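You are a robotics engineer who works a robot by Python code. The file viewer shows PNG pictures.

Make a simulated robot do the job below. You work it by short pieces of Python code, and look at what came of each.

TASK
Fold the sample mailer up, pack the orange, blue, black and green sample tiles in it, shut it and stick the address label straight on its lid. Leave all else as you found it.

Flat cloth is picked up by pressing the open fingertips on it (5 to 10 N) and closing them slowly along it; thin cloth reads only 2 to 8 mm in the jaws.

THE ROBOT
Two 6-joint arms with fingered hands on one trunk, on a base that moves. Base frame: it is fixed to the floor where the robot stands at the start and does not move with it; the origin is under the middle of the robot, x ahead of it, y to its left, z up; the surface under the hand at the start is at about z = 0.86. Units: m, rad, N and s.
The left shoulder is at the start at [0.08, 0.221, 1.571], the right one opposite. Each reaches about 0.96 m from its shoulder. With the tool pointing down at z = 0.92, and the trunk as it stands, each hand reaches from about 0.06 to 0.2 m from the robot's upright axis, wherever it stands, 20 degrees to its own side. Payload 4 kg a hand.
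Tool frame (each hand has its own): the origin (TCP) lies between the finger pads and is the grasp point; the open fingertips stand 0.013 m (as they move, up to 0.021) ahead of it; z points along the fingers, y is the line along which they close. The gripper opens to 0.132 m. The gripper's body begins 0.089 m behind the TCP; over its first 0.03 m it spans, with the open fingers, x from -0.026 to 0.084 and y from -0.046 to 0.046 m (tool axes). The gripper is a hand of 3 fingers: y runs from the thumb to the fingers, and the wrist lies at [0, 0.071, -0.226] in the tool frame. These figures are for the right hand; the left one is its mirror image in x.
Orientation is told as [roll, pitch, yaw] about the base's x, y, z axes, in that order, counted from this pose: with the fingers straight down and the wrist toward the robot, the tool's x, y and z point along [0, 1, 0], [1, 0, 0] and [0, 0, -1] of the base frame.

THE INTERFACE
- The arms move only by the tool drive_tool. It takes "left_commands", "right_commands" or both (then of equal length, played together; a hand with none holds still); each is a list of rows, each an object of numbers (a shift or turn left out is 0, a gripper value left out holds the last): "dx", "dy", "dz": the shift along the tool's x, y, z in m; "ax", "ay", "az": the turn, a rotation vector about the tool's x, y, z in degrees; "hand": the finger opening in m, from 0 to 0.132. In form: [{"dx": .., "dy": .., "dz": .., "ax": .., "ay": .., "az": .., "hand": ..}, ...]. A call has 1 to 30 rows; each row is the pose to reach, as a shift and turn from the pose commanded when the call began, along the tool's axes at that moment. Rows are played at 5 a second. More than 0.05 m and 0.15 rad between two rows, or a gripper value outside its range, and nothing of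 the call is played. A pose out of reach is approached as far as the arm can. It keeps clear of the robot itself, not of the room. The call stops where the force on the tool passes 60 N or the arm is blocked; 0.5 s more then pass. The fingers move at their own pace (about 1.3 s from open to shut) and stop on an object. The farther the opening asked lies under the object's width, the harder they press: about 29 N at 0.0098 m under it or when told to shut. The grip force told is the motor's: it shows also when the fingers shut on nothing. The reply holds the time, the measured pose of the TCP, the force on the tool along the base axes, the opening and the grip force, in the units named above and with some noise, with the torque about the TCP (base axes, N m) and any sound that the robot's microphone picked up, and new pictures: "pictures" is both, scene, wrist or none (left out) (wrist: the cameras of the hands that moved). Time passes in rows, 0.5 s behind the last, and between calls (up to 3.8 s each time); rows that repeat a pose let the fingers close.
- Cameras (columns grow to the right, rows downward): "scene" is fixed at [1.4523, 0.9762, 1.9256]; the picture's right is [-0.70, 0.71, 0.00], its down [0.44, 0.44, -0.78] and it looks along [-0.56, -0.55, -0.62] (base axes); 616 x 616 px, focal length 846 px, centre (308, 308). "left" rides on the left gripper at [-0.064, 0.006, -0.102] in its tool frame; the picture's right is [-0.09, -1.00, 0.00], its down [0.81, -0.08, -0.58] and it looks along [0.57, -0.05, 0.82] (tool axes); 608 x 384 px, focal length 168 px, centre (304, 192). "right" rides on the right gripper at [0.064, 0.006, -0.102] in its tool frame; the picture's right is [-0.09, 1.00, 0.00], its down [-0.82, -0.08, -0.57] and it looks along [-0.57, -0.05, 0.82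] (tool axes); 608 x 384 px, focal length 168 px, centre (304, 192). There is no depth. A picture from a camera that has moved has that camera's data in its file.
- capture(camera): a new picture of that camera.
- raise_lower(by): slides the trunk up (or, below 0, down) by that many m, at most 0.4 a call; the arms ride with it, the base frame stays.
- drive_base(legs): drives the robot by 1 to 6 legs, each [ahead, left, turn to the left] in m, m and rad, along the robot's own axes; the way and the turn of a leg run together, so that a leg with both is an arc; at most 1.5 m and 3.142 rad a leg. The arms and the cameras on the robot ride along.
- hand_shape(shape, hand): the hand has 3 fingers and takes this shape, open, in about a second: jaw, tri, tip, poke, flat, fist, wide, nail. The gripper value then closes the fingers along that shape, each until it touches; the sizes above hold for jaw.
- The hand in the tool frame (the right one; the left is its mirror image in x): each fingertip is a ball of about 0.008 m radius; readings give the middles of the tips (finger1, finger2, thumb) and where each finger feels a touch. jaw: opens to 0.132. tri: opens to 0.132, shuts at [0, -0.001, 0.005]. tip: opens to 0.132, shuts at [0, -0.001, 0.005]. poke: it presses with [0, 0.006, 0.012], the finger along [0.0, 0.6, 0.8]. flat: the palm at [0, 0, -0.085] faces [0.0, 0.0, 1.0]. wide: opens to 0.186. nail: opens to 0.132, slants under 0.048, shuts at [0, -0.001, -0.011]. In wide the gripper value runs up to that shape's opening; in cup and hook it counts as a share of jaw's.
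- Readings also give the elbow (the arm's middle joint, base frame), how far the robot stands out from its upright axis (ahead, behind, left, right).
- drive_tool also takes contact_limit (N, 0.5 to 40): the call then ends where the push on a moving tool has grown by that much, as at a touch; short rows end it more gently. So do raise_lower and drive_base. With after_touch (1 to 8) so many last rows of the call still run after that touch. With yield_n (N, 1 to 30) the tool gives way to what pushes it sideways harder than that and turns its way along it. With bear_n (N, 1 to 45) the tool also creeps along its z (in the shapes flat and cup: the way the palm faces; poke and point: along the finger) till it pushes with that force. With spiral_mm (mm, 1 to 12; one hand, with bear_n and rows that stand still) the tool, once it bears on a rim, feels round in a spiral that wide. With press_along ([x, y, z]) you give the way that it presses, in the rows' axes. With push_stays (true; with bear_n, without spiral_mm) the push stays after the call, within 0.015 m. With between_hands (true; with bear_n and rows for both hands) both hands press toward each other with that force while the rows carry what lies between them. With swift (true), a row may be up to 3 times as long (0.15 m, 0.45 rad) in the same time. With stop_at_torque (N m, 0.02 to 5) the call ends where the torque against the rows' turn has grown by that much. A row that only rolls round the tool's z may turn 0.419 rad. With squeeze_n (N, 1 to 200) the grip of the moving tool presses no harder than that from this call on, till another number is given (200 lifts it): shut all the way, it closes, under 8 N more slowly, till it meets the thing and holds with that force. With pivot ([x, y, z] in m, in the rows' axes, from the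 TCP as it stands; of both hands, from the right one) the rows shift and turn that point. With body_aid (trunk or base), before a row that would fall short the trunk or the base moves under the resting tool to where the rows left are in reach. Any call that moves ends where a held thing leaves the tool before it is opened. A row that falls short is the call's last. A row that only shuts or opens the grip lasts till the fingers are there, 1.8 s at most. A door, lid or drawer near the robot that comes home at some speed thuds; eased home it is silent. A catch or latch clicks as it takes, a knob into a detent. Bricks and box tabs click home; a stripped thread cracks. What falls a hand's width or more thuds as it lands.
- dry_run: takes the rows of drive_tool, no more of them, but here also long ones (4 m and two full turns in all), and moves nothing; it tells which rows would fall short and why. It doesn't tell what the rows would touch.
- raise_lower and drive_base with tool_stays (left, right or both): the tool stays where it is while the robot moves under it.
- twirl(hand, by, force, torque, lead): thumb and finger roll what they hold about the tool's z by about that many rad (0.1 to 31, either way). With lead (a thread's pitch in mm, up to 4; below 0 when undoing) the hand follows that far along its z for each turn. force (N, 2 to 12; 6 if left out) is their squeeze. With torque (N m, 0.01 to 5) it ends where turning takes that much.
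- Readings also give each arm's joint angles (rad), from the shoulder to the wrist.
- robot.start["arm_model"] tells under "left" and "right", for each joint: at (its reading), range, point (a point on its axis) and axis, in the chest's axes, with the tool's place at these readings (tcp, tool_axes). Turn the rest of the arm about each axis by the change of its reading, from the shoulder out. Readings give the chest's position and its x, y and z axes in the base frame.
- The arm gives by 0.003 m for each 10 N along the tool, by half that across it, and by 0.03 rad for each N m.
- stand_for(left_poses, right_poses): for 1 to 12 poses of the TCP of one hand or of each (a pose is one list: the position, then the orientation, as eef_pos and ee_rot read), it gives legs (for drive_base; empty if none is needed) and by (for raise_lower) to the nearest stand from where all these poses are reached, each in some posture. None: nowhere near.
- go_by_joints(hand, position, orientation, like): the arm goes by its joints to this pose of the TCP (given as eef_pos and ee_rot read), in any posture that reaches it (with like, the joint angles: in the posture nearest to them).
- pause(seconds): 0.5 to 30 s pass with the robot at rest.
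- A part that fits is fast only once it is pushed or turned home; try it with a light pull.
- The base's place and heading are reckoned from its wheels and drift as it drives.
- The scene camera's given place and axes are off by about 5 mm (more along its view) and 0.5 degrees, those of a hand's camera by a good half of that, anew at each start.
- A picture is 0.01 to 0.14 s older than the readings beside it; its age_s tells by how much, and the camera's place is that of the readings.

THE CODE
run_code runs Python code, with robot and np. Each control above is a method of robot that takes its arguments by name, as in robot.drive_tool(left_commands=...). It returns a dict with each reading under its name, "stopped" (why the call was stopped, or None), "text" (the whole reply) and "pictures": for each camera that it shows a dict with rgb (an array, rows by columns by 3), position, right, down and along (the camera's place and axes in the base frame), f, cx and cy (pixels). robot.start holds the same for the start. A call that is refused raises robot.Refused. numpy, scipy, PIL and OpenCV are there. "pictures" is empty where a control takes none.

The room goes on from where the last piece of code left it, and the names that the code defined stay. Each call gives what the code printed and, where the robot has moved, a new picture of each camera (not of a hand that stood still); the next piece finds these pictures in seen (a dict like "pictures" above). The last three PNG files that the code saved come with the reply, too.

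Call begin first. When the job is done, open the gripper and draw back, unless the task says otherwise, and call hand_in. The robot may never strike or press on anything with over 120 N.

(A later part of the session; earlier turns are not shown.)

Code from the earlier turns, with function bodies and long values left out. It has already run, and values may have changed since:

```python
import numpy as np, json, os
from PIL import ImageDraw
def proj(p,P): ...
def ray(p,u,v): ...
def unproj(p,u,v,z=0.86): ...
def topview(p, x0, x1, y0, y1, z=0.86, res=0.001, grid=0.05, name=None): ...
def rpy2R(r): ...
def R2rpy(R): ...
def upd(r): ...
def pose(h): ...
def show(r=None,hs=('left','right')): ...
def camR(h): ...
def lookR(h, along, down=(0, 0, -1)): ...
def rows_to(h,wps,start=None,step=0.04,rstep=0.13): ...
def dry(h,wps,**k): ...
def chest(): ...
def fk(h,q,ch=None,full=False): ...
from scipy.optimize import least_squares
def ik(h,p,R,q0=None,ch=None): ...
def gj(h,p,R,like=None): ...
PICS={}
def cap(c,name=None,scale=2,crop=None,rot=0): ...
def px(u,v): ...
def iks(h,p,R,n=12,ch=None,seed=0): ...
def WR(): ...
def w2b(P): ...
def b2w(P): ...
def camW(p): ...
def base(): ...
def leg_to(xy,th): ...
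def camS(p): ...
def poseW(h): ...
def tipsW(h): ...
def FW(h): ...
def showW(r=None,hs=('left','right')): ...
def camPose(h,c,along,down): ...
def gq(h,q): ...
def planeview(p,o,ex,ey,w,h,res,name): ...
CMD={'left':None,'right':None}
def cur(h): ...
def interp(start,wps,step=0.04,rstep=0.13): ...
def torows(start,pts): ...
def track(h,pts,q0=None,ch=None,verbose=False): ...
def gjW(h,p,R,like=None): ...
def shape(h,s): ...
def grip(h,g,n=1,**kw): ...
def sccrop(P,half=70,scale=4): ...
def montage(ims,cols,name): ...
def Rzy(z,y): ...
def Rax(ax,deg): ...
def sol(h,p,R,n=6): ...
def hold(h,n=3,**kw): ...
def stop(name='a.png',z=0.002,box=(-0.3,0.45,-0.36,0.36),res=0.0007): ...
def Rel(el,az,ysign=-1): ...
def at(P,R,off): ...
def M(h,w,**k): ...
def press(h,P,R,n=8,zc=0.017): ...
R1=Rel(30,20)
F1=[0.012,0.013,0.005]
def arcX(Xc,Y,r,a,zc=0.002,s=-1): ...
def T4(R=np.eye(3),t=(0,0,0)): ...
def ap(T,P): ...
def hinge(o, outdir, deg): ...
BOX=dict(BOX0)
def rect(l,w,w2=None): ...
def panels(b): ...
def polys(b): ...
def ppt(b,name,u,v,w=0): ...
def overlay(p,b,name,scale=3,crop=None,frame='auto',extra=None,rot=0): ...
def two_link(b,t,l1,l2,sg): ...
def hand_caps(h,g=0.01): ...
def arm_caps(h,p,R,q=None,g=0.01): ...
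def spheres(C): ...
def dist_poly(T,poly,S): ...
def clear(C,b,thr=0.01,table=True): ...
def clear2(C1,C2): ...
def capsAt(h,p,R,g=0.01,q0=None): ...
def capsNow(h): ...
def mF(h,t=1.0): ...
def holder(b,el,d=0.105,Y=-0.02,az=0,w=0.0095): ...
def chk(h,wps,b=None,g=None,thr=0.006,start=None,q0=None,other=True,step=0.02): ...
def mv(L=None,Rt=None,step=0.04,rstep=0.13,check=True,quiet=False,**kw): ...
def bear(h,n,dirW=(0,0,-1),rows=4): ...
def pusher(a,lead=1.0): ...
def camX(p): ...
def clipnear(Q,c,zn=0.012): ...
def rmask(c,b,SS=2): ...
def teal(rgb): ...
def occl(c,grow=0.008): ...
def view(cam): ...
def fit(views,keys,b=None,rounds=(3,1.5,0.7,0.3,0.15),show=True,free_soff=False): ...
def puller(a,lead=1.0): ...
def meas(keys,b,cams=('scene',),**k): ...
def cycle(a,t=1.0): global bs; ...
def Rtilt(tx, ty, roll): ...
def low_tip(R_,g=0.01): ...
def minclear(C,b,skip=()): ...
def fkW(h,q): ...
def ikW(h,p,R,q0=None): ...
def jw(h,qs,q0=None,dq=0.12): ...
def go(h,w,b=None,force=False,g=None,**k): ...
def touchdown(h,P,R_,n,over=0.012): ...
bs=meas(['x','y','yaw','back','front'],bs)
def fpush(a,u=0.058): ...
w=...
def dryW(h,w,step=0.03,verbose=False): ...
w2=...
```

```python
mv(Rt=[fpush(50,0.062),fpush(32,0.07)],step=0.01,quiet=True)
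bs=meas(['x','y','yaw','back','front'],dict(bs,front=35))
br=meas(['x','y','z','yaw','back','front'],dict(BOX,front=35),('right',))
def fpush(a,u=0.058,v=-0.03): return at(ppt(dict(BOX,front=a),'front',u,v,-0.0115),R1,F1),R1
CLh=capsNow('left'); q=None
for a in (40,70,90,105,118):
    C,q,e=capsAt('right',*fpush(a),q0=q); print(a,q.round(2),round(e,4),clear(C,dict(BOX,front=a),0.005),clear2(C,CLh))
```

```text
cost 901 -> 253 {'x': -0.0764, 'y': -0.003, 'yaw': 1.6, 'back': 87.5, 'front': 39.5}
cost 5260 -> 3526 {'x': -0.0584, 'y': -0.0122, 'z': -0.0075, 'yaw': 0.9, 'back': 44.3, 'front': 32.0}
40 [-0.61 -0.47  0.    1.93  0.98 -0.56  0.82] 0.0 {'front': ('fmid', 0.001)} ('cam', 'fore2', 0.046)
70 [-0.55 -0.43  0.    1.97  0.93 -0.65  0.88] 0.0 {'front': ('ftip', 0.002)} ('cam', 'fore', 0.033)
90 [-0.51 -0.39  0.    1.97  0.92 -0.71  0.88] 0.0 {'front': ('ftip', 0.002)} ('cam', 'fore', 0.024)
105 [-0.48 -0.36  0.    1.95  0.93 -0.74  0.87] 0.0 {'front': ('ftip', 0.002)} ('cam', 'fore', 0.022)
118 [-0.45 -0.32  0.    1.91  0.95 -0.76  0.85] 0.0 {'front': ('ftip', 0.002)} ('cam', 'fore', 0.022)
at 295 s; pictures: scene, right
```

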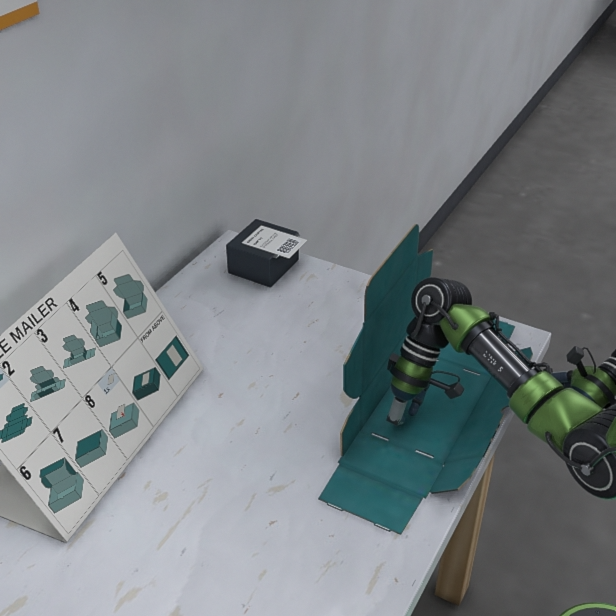

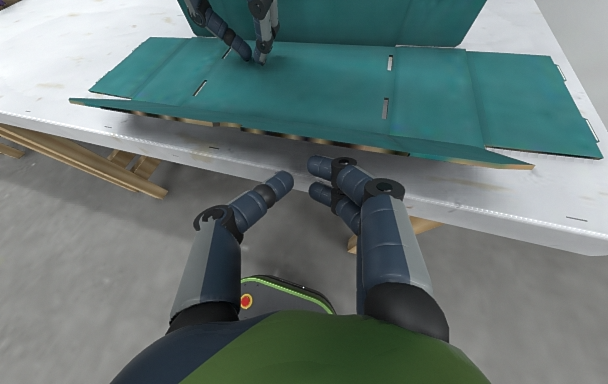

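```python
BOX.update(x=-0.077,y=0.0,yaw=1.4,front=39)
def fpush(a,u=0.056,v=-0.016): return at(ppt(dict(BOX,front=a),'front',u,v,-0.0115),R1,F1),R1
go('right',[fpush(30,0.066),fpush(40,0.06)],step=0.02,quiet=True)
mv(Rt=[fpush(a) for a in (50,60,70,80,90,100,110)],step=0.008)
print(mF('right'),mF('left'))
meas(['x','y','yaw','back','front'],dict(bs,front=108))
overlay(cap('scene'),dict(BOX,front=110),'a.png',3,(250,200,600,560))
mv(Rt=[fpush(a) for a in (100,90,80,65)],step=0.01,quiet=True)
bs=meas(['x','y','yaw','back','front'],dict(bs,front=85))
overlay(cap('scene'),bs,'b.png',3,(250,200,600,560))
overlay(cap('right'),dict(BOX,front=bs['front']),'c.png',2.5)
```

```text
right ikerr 0.0 jump 0.11 qend [-0.54 -0.5   0.    1.95  1.04 -0.61  0.74] hits {'front': ('fmid', -0.0, '6/6')} other ('cam', 'fore2', 0.059)
{'left_still pressing with': 28, 'left_touch': [None, None, [-0.005, -0.0159, 0.0139]], 'right_touch': [[0.0158, 0.0112, 0.014], None, None]}
right pW [-0.1595  0.022   0.0496] y [ 0.34 -0.94 -0.  ] z [ 0.81  0.29 -0.5 ] F [-4.6  0.1 -0.8] gap 0.0097 gf 0.1 q [-0.41 -0.37  0.    1.95  0.99 -0.78  0.8 ]
(array([-4.23,  0.57,  0.1 ]), [[0.0166, 0.0121, 0.0143], None, None]) (array([ 0.6 , -2.89, 26.64]), [None, None, [-0.0047, -0.0146, 0.0142]])
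cost 276 -> 272 {'x': -0.0758, 'y': -0.003, 'yaw': 1.6, 'back': 87.5, 'front': 108}
cost 460 -> 434 {'x': -0.0758, 'y': -0.003, 'yaw': 1.6, 'back': 87.5, 'front': 97.0}
at 303 s; pictures: scene, right, a.png, b.png, c.png
```

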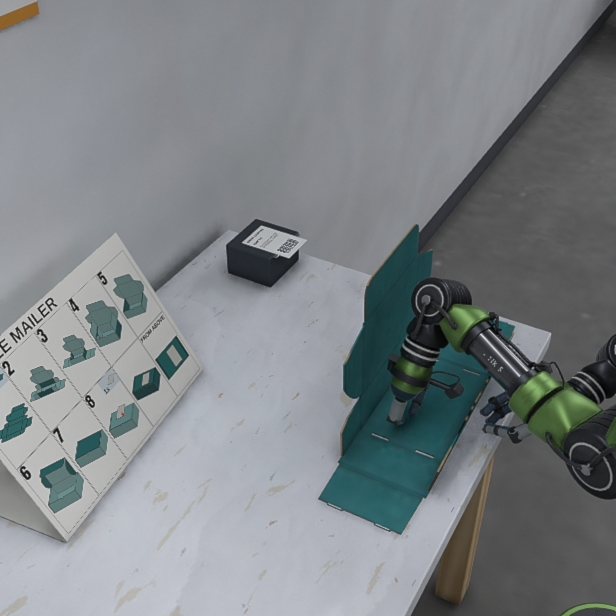

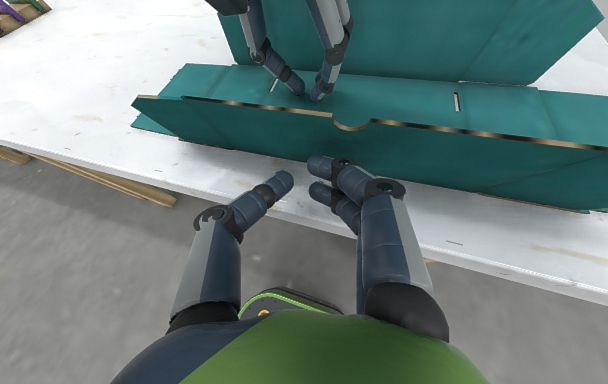

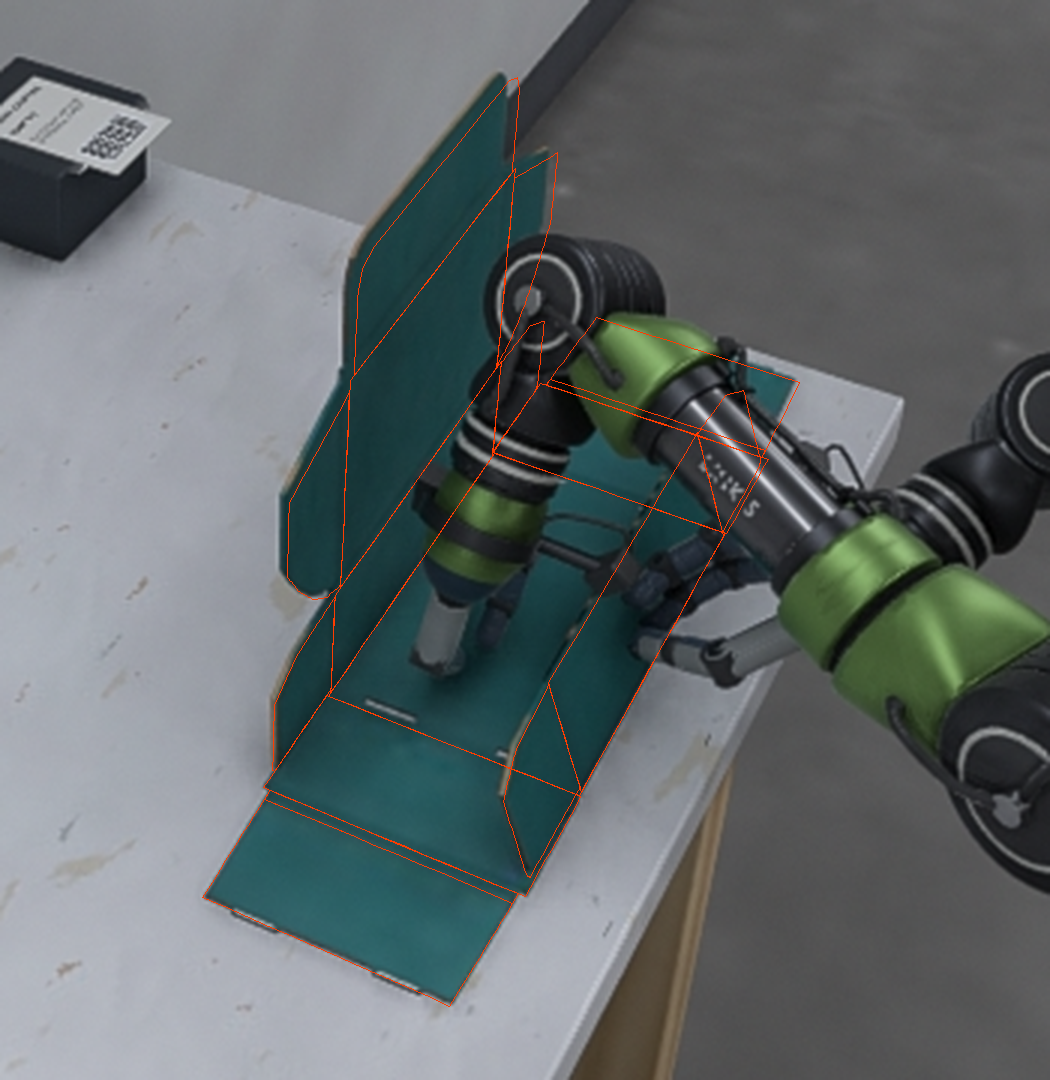

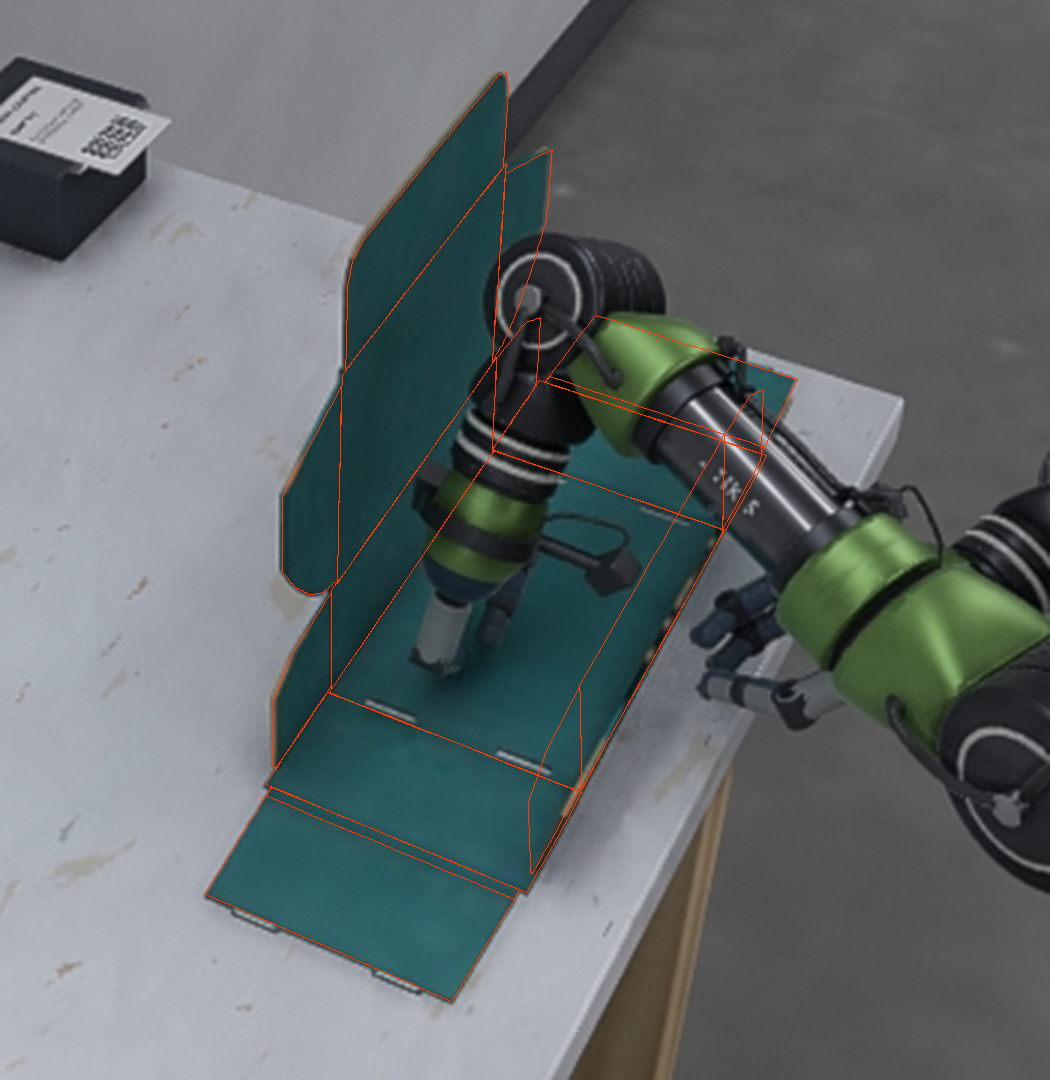

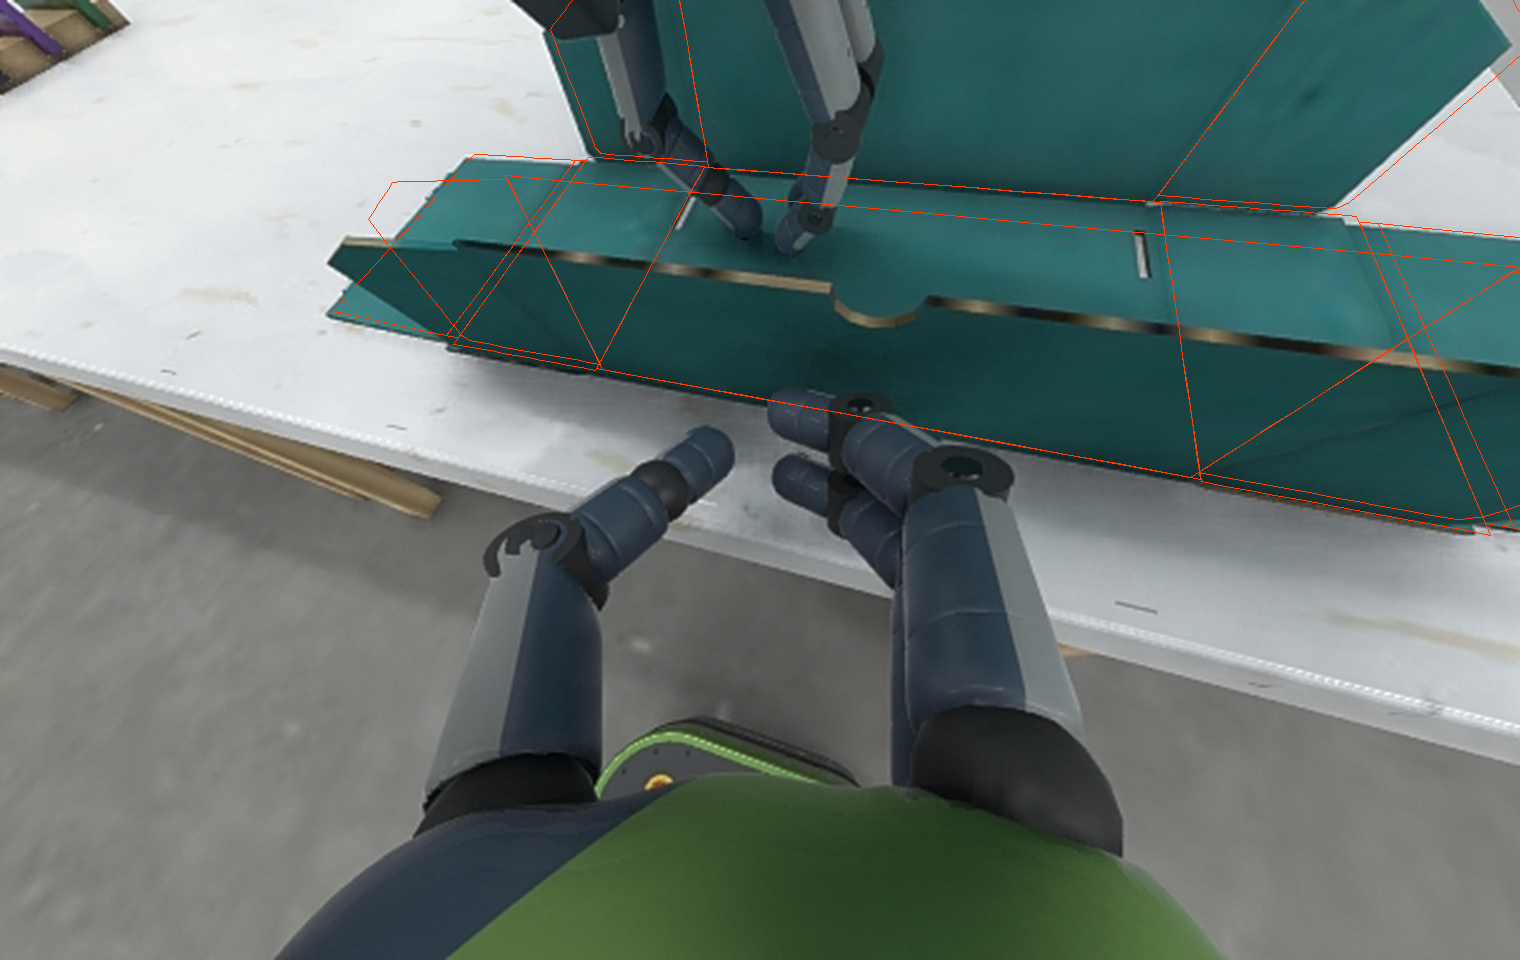

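```python
def pfit(obs,keys,b):
    # obs: list of (picture, (u,v) px, panel, pu, pv)
    b=dict(b); sc=np.array([0.01 if k in('x','y','z') else 10. for k in keys]); x0=np.array([b[k] for k in keys])
    def f(x):
        bb=dict(b,**dict(zip(keys,x0+x*sc))); return np.concatenate([proj(camX(p),ppt(bb,*o))-np.array(uv) for p,uv,*o in obs])
    r=least_squares(f,np.zeros(len(keys))); b.update(zip(keys,map(float,x0+r.x*sc)))
    print({k:round(b[k],4 if k in('x','y','z') else 1) for k in keys},'res',r.fun.round(1)); return b
p=PICS['right']; s_=2.5
_=pfit([(p,(457/s_,241/s_),'front',0.077,-0.1155),(p,(832/s_,283/s_),'front',0.077,-0.011),(p,(928/s_,296/s_),'front',0.077,0.011)],['front','y'],dict(BOX,front=80))
```

```text
{'front': 77.5, 'y': 0.002} res [-0.7 -1.5 -0.5  0.6  0.9  0.4]
at 303 s; pictures: none, as the robot has not moved
```

```python
def ladder(p,b,key,vals,panel,edge,name,scale=4,crop=None):
    im=overlay(p,None,None,scale,crop); d=ImageDraw.Draw(im); crop=crop or (0,0); c=camX(p)
    for v in vals:
        bb=dict(b,**{key:v}); Q=np.array([ppt(bb,panel,*e) for e in edge]); uv=(proj(c,Q)-crop[:2])*scale
        d.line([tuple(x) for x in uv],fill=(255,60,0),width=1); d.text(tuple(uv[0]+[-18,-6]),str(v),fill=(255,255,0))
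    if name: im.save(name)
    return im
BOX['y']=0.002
mv(Rt=[fpush(a) for a in (80,90,100,110,119)],step=0.008,quiet=True)
print(mF('right'))
mv(Rt=[fpush(a) for a in (105,90,80,65)],step=0.01,quiet=True)
ladder(cap('right'),BOX,'front',(80,85,90,95),'front',[(0.077,-0.1155),(0.077,0.03)],'a.png',5,(130,40,410,170))
ladder(cap('scene'),bs,'front',(80,85,90,95),'front',[(0.077,-0.1155),(0.077,0.03)],'b.png',8,(400,380,520,510))
```

```text
(array([-3.88,  0.78,  1.2 ]), [[0.0101, 0.0116, 0.0138], [-0.0137, 0.011, 0.0136], None])
at 309 s; pictures: scene, a.png, b.png
```

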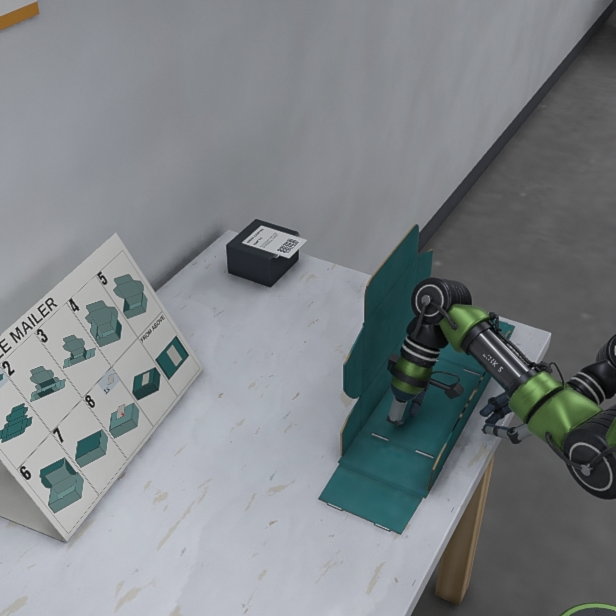

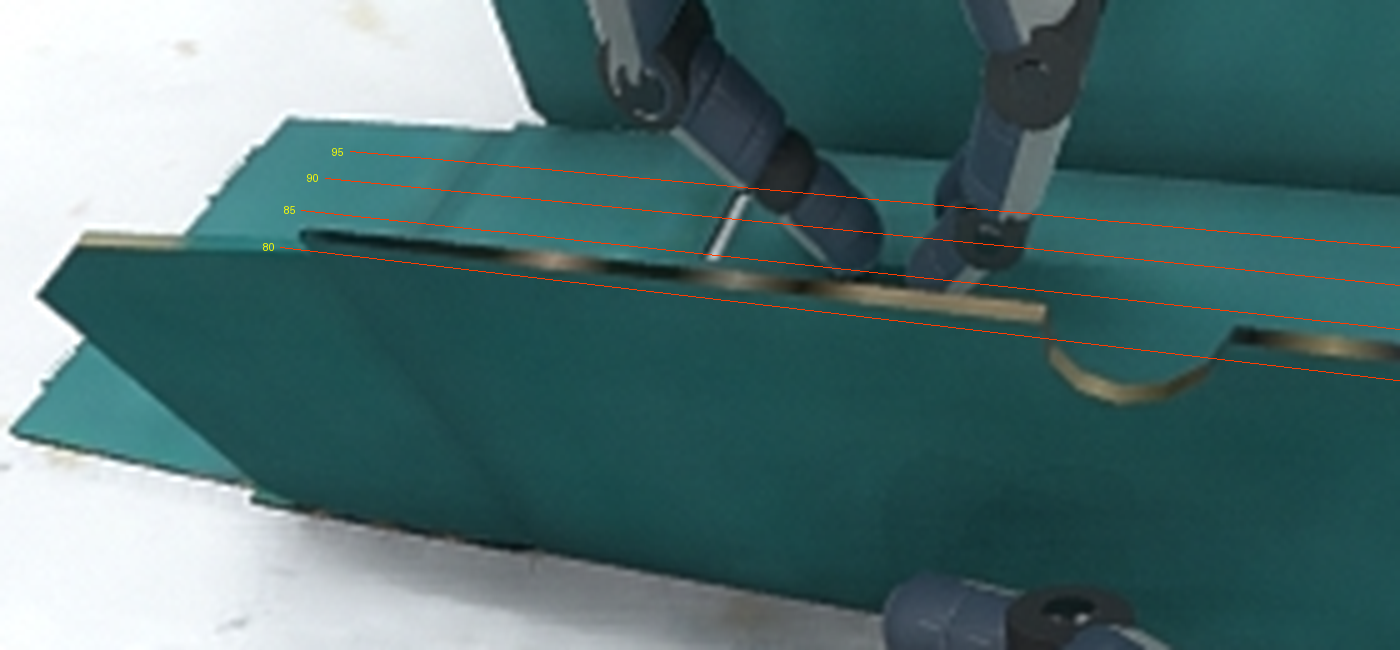

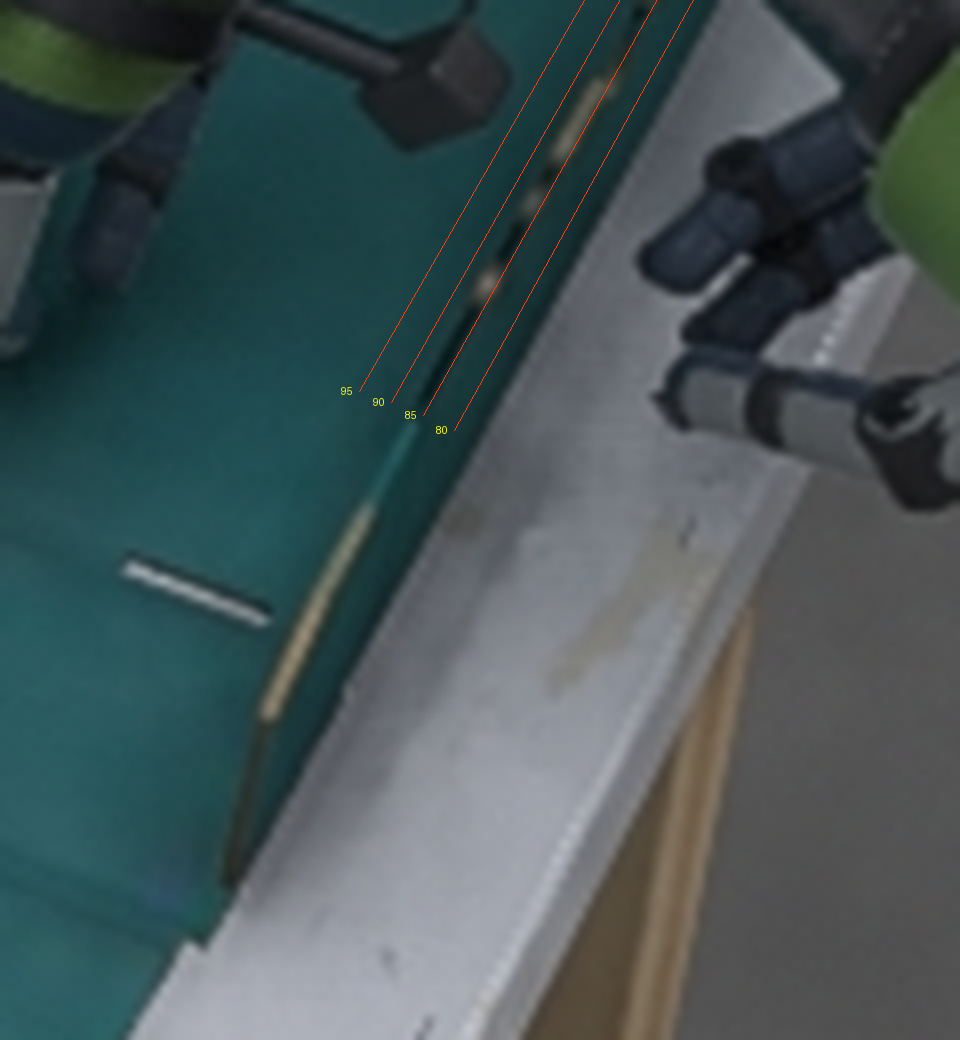

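```python
mv(Rt=[fpush(a) for a in (80,90,100,110,119,125)],step=0.008,quiet=True)
print(mF('right'))
mv(Rt=[fpush(a) for a in (105,90,80,65)],step=0.01,quiet=True)
bs=meas(['x','y','yaw','back'],dict(bs,front=88))
ladder(cap('right'),BOX,'front',(80,85,90,95),'front',[(0.077,-0.1155),(0.077,0.03)],'a.png',5,(130,40,410,170))
ladder(cap('scene'),bs,'front',(80,85,90,95),'front',[(0.077,-0.1155),(0.077,0.03)],'b.png',8,(400,380,520,510))
```

```text
(array([-6.22, -1.49,  2.79]), [None, [-0.0167, 0.0089, 0.0131], None])
cost 317 -> 317 {'x': -0.0758, 'y': -0.003, 'yaw': 1.6, 'back': 87.5}
at 315 s; pictures: scene, a.png, b.png
```

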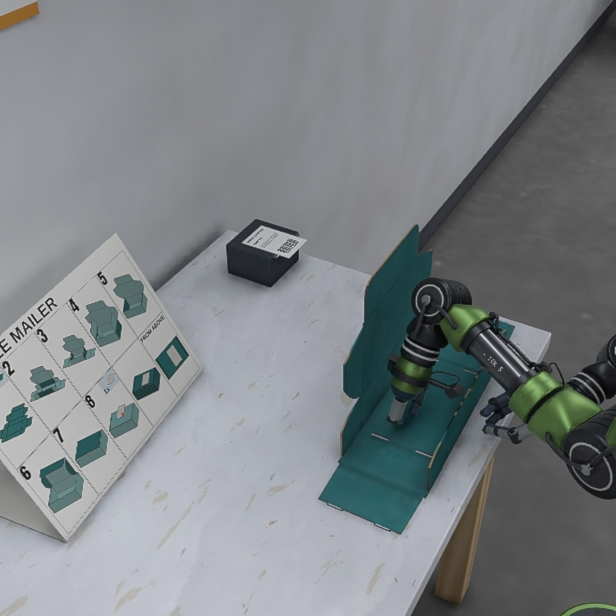

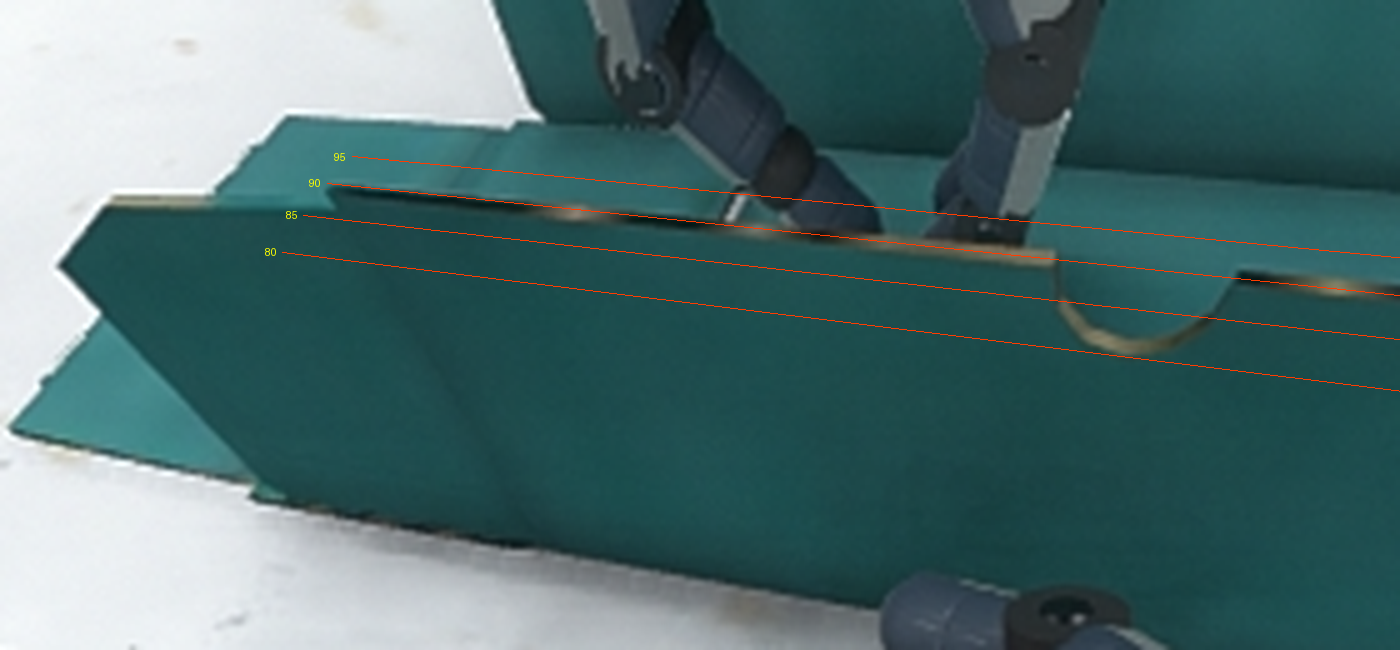

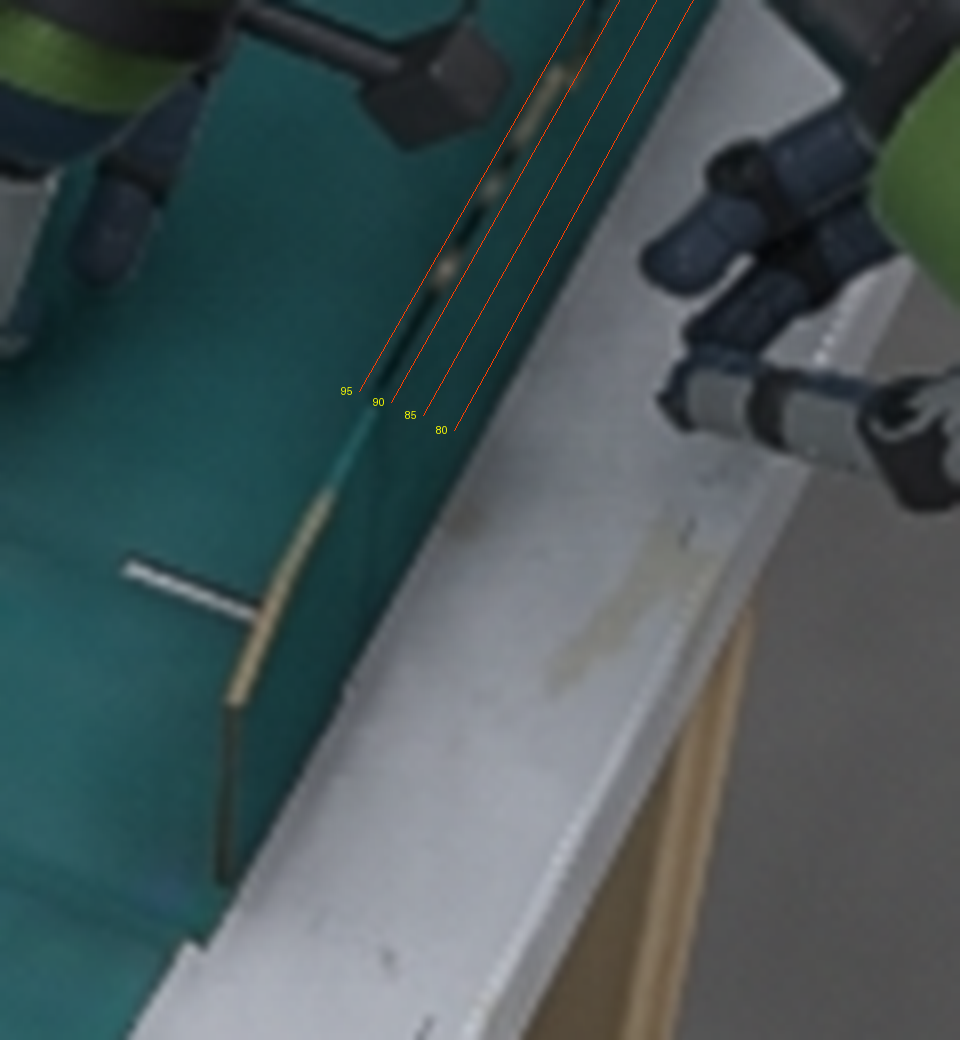

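```python
BOX.update(front=91,back=88.5)
def balls(g=0.01): return np.array([[0.012,g/2+0.008,0.005],[-0.012,g/2+0.008,0.005],[0,-g/2-0.009,0.004]])
def pushpose(b,panel,u,v,R_,g=0.01,w=0.0105,side=-1,soft=300):
    T=panels(b)[panel][0]; n=-side*T[:3,2]; Bs=balls(g)@R_.T; d=Bs@n
    wt=np.exp(soft*(d-d.max())); c=(wt[:,None]*Bs).sum(0)/wt.sum(); c=c+n*(d.max()-c@n)
    return ap(T,[u,v,side*w])-c,R_
def Rup(el,az,roll=0):
    e,a=np.radians(el),np.radians(az); z=np.array([np.cos(e)*np.cos(a),np.cos(e)*np.sin(a),-np.sin(e)])
    return Rax(z,roll)@Rzy(z,[0,0,1])
EV={'eFL':1,'eFR':-1,'eBL':-1,'eBR':1}
def earpose(e,a,az,el=40,u=0.05,hgt=0.034,roll=0):
    b=dict(BOX,**{e:a}); return pushpose(b,e,u,EV[e]*hgt,Rup(el,az,roll))
CLh=capsNow('left')
for e,azs in (('eFR',(70,85)),('eBR',(100,88))):
    q=[0.5,0,0,1.8,0.8,-1.5,-1.5]
    for a in (-15,0,30,60,90,120):
        pp,R_=earpose(e,a,np.interp(a,[0,90],azs)); C,q,er=capsAt('right',pp,R_,q0=q)
        print(e,a,pp.round(3),q.round(2),round(er,4),clear(C,dict(BOX,**{e:max(a,0)}),0.008),clear2(C,CLh))
```

```text
eFR -15 [-0.187 -0.169  0.029] [ 0.25 -0.16  0.    1.97  0.17 -1.79 -1.42] 0.0 {'table': ('ttip', 0.008)} ('ftip', 'fprox', 0.197)
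eFR 0 [-0.174 -0.173  0.029] [ 0.26 -0.12  0.    1.93  0.17 -1.79 -1.42] 0.0 {'eFR': ('ftip', 0.001), 'table': ('ttip', 0.007)} ('ftip', 'fprox', 0.196)
eFR 30 [-0.147 -0.172  0.029] [ 0.24 -0.02  0.    1.83  0.18 -1.8  -1.49] 0.0 {'eFR': ('ftip', 0.001), 'oR': ('ttip', 0.004), 'sR': ('tmid', 0.007), 'iR': ('tmid', 0.007), 'table': ('ttip', 0.007)} ('ftip', 'fprox', 0.186)
eFR 60 [-0.123 -0.159  0.028] [ 0.2   0.06  0.    1.73  0.18 -1.79 -1.54] 0.0 {'eFR': ('ftip', 0.001), 'oR': ('ttip', 0.004), 'sR': ('tmid', 0.005), 'iR': ('tprox', 0.006), 'table': ('ttip', 0.006)} ('ftip', 'fprox', 0.167)
eFR 90 [-0.096 -0.138  0.028] [ 0.13  0.15  0.    1.61  0.17 -1.77 -1.57] 0.0 {'eFR': ('ftip', 0.001), 'oR': ('ttip', 0.004), 'sR': ('tprox', 0.005), 'iR': ('tprox', 0.006), 'table': ('ttip', 0.006)} ('ftip', 'fprox', 0.143)
eFR 120 [-0.091 -0.112  0.028] [ 0.07  0.16  0.    1.61  0.17 -1.76 -1.51] 0.0 {'base': ('ttip', 0.004), 'eFR': ('ftip', 0.001), 'oR': ('ttip', 0.004), 'table': ('ttip', 0.006)} ('ftip', 'fprox', 0.117)
eBR -15 [ 0.041 -0.166  0.029] [ 0.14  0.71  0.    0.75  0.16 -1.52 -1.89] 0.0 {'table': ('ttip', 0.007)} ('fore2', 'wrist', 0.181)
eBR 0 [ 0.028 -0.171  0.029] [ 0.16  0.66  0.    0.85  0.16 -1.56 -1.89] 0.0 {'eBR': ('fmid', 0.0), 'table': ('ttip', 0.007)} ('fore2', 'wrist', 0.187)
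eBR 30 [ 0.001 -0.171  0.029] [ 0.17  0.52  0.    1.08  0.17 -1.65 -1.82] 0.0 {'eBR': ('ftip', 0.001), 'oR': ('ttip', 0.005), 'sR': ('tmid', 0.005), 'iR': ('tmid', 0.005), 'table': ('ttip', 0.007)} ('ftip', 'fprox', 0.18)
eBR 60 [-0.023 -0.159  0.03 ] [ 0.15  0.41  0.    1.26  0.17 -1.7  -1.72] 0.0 {'eBR': ('ftip', 0.001), 'oR': ('ttip', 0.005), 'sR': ('tmid', 0.006), 'iR': ('tmid', 0.007), 'table': ('ttip', 0.008)} ('ftip', 'fprox', 0.164)
eBR 90 [-0.045 -0.136  0.03 ] [ 0.12  0.31  0.    1.41  0.17 -1.73 -1.61] 0.0 {'eBR': ('ftip', 0.001), 'oR': ('ttip', 0.006), 'sR': ('tprox', 0.008)} ('ftip', 'fprox', 0.14)
eBR 120 [-0.058 -0.109  0.03 ] [ 0.06  0.27  0.    1.47  0.17 -1.74 -1.56] 0.0 {'base': ('ttip', 0.006), 'eBR': ('ftip', 0.001), 'oR': ('ttip', 0.006)} ('ftip', 'fprox', 0.113)
at 315 s; pictures: none, as the robot has not moved
```

```python
def earpose(e,a,az,el=40,u=0.05,hgt=0.042,roll=0):
    b=dict(BOX,**{e:a}); return pushpose(b,e,u,EV[e]*hgt,Rup(el,az,roll))
AZ={'eFR':(70,85),'eBR':(100,88),'eFL':(-70,-85),'eBL':(-100,-88)}
def ep(e,a,**k): return earpose(e,a,np.interp(a,[0,90],AZ[e]),**k)
pp,R_=ep('eFR',-18)
q1=ikW('right',[-0.20,-0.06,0.10],Rel(35,15)); q2=ikW('right',pp+[0.0,-0.01,0.07],R_,[0.25,-0.16,0,1.97,0.17,-1.79,-1.42]); print(q1,q2)
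w=[([-0.215,0.0,0.07],R1),([-0.20,-0.06,0.10],Rel(35,15))]+jw('right',[q2],q1)+[(pp,R_)]
ok,q=chk('right',w); ok2=dryW('right',w)
if ok and ok2:
    mv(Rt=w,step=0.03)
    mv(Rt=[ep('eFR',a) for a in (-5,10,25,40,55,70,85,100,112)],step=0.008)
    print(mF('right'))
    overlay(cap('right'),dict(BOX,eFR=112),'a.png',2.5)
    mv(Rt=[ep('eFR',a) for a in (100,85,70,60)],step=0.01,quiet=True)
    ladder(cap('right'),BOX,'eFR',(70,80,90,100),'eFR',[(0.047,-0.072),(0,-0.076)],'b.png',2.5)
```

```text
ik miss right [-0.189 -0.177  0.108] 0.0029 [ 0.28 -0.11  0.    2.15  0.19 -2.01 -1.4 ]
[-0.18440159 -0.5365742   0.          2.24614896  0.91777476 -1.02647658
  0.92568628] [ 0.28226955 -0.11400608  0.          2.15176626  0.19273601 -2.00713
 -1.40238562]
right ikerr 0.0 jump 0.12 qend [ 0.25 -0.16  0.    1.99  0.17 -1.81 -1.41] hits {} other ('cam', 'fore', 0.048)
every row is in reach
{'left_still pressing with': 28, 'left_touch': [None, None, [-0.0041, -0.015, 0.0135]]}
{'left_still pressing with': 28, 'left_touch': [None, None, [-0.0053, -0.016, 0.0143]]}
right pW [-0.1881 -0.1667  0.0376] y [0.22 0.6  0.76] z [ 0.26  0.72 -0.64] F [-0.5 -0.8  0.2] gap 0.0097 gf 0.1 q [ 0.26 -0.16  0.    2.    0.18 -1.81 -1.42]
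{'left_still pressing with': 28, 'left_touch': [None, None, [-0.0048, -0.0153, 0.0141]], 'right_touch': [None, [-0.0158, 0.0022, 0.0101], None]}
right pW [-0.0866 -0.126   0.0371] y [0.07 0.64 0.77] z [ 0.08  0.76 -0.64] F [ -0.9 -19.    0.6] gap 0.0081 gf 0.0 q [ 0.11  0.16  0.    1.63  0.18 -1.79 -1.53]
(array([ -1.28, -16.55,  -0.22]), [None, None, [-0.0052, -0.0143, 0.0136]])
at 332 s; pictures: scene, right, a.png, b.png
```

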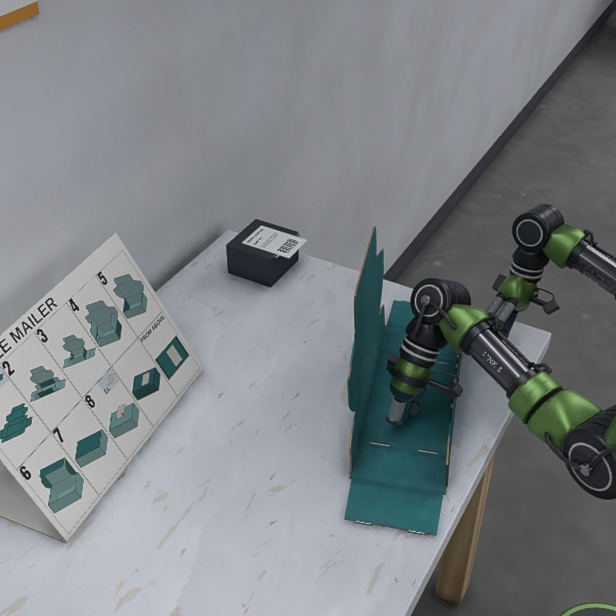

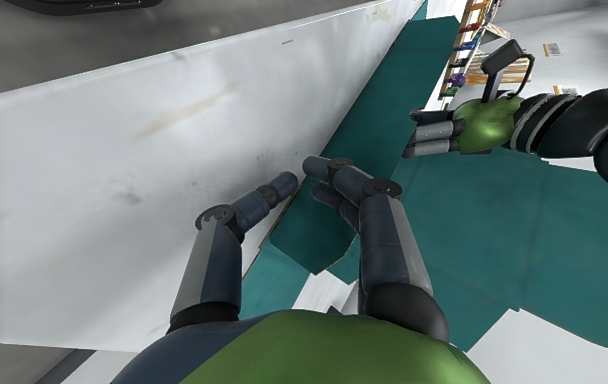

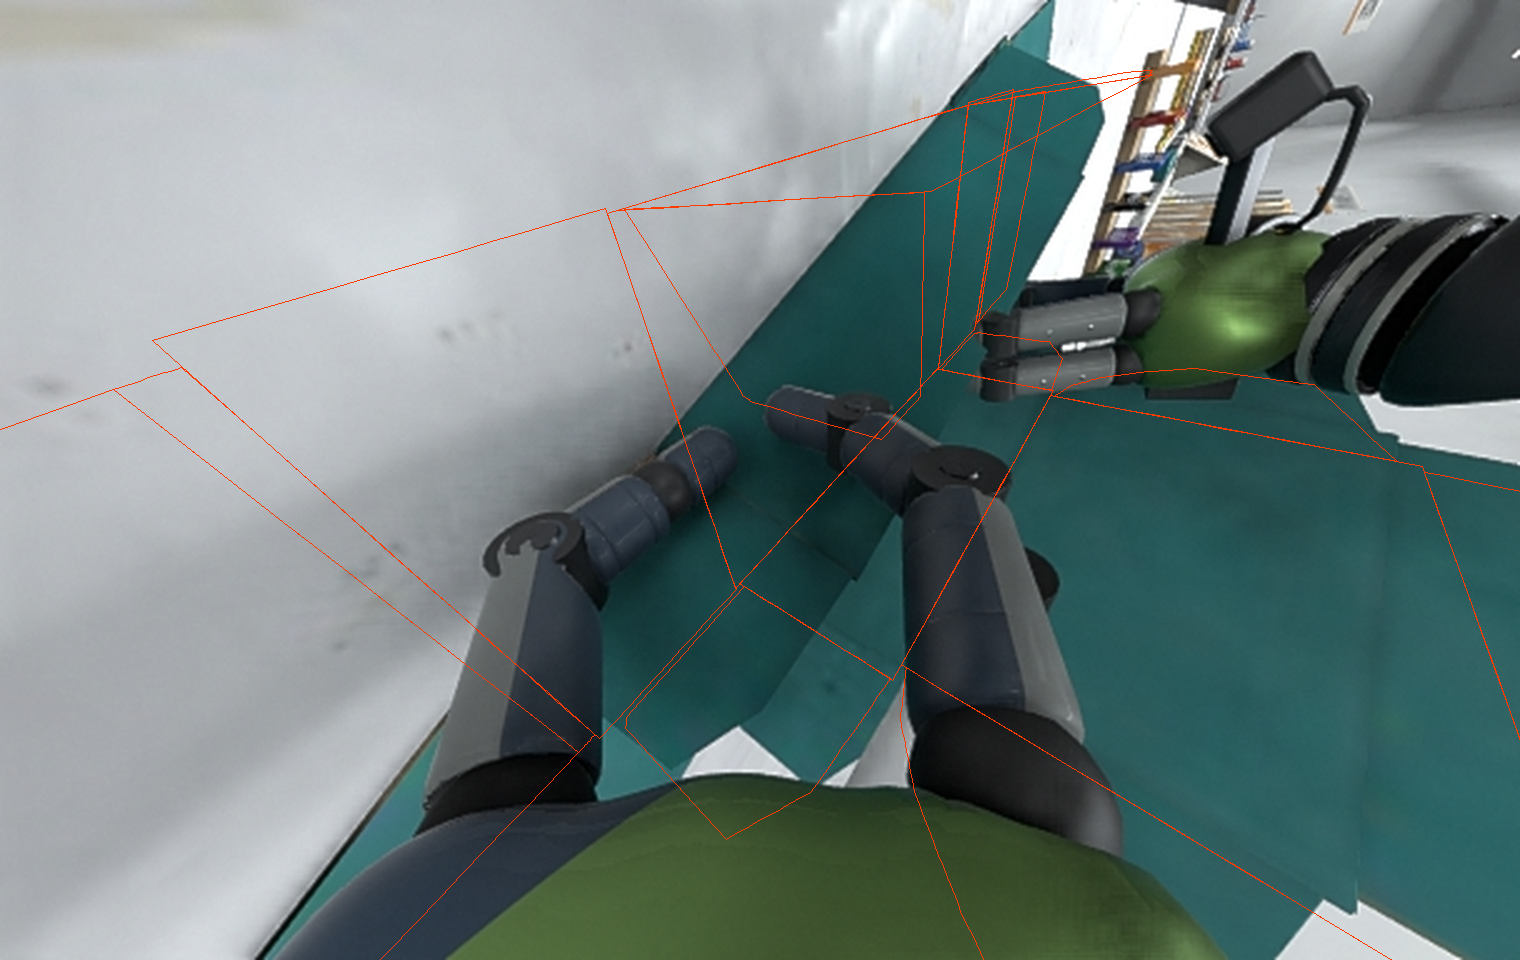

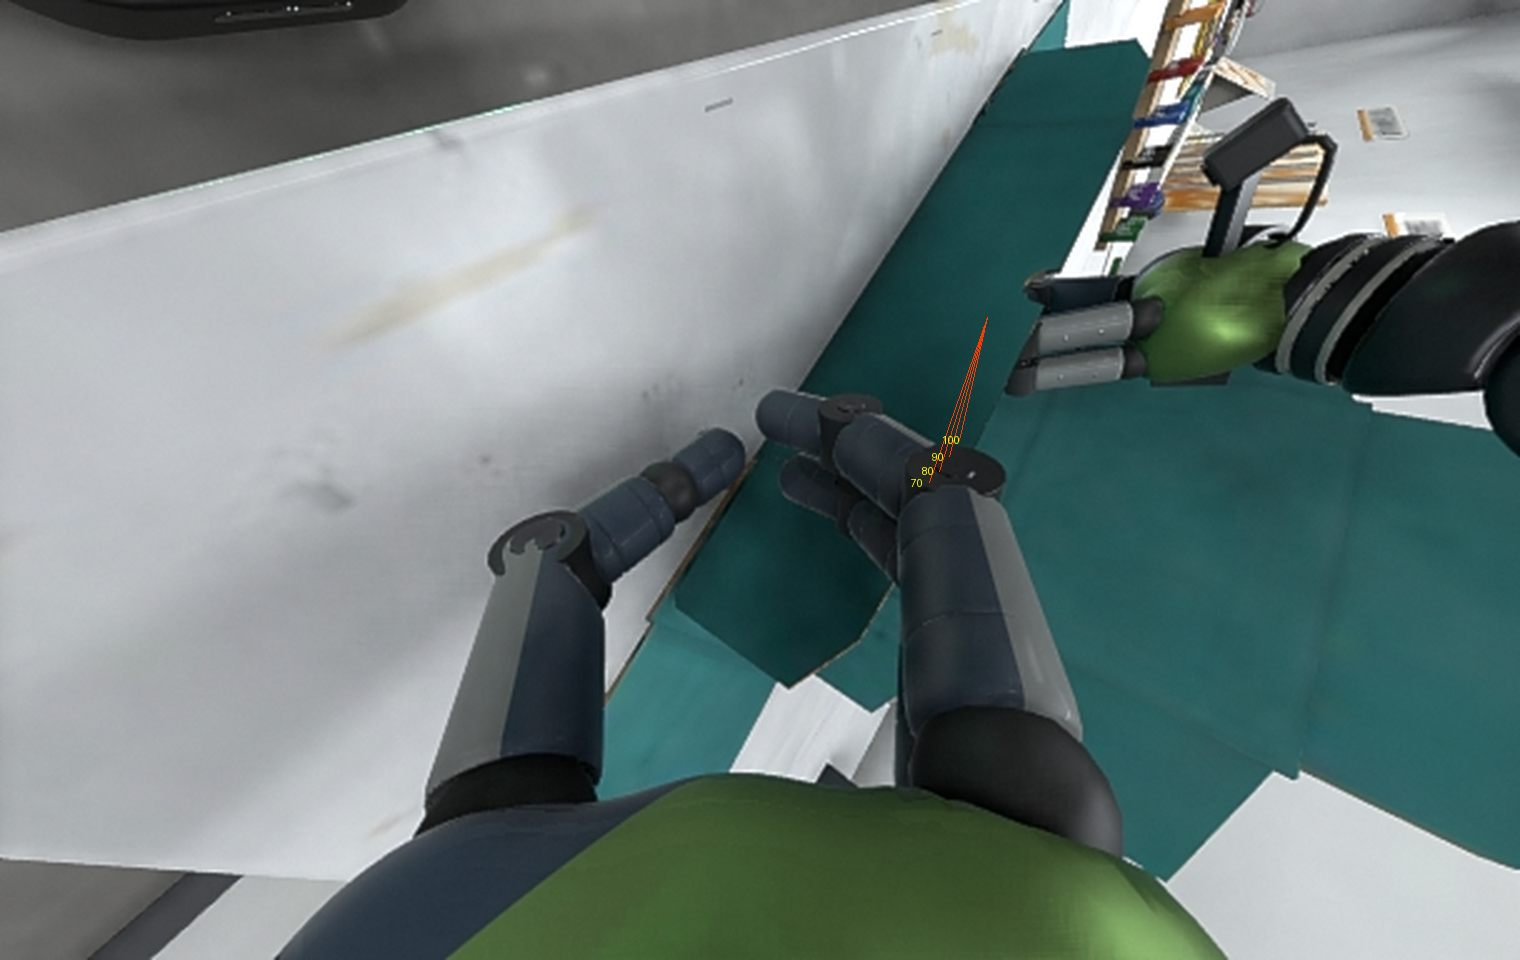

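```python
print(mF('right'))
vs=view('scene'); bs2=fit([vs],['x','y','yaw','back','lid'],dict(bs,yaw=25,x=-0.045,y=0.0,front=91))
p0,R_=poseW('right'); CMD['right']=None
mv(Rt=[(p0+[-0.03,-0.01,0.0],R_),(p0+[-0.05,-0.02,0.02],R_)],step=0.01)
vs=view('scene'); bs2=fit([vs],['x','y','yaw','back','lid'],bs2)
overlay(vs['p'],bs2,'a.png',3.5,(300,200,600,560))
overlay(cap('right'),dict(bs2,y=bs2['y']+0.004),'b.png',2.5)
```

```text
(array([-0.02, -0.07,  0.25]), None)
cost 5987 -> 514 {'x': -0.045, 'y': 0.0052, 'yaw': 18.7, 'back': 86.9, 'lid': 0.4}
{'left_still pressing with': 28, 'left_touch': [None, None, [-0.0048, -0.016, 0.0148]]}
right pW [-0.1723 -0.1807  0.0553] y [0.11 0.63 0.77] z [ 0.13  0.75 -0.64] F [ 0.1 -0.1  0.7] gap 0.0097 gf 0.1 q [ 0.29 -0.05  0.    1.94  0.18 -1.9  -1.61]
cost 520 -> 520 {'x': -0.045, 'y': 0.0052, 'yaw': 18.7, 'back': 86.9, 'lid': 0.4}
at 335 s; pictures: scene, right, a.png, b.png
```

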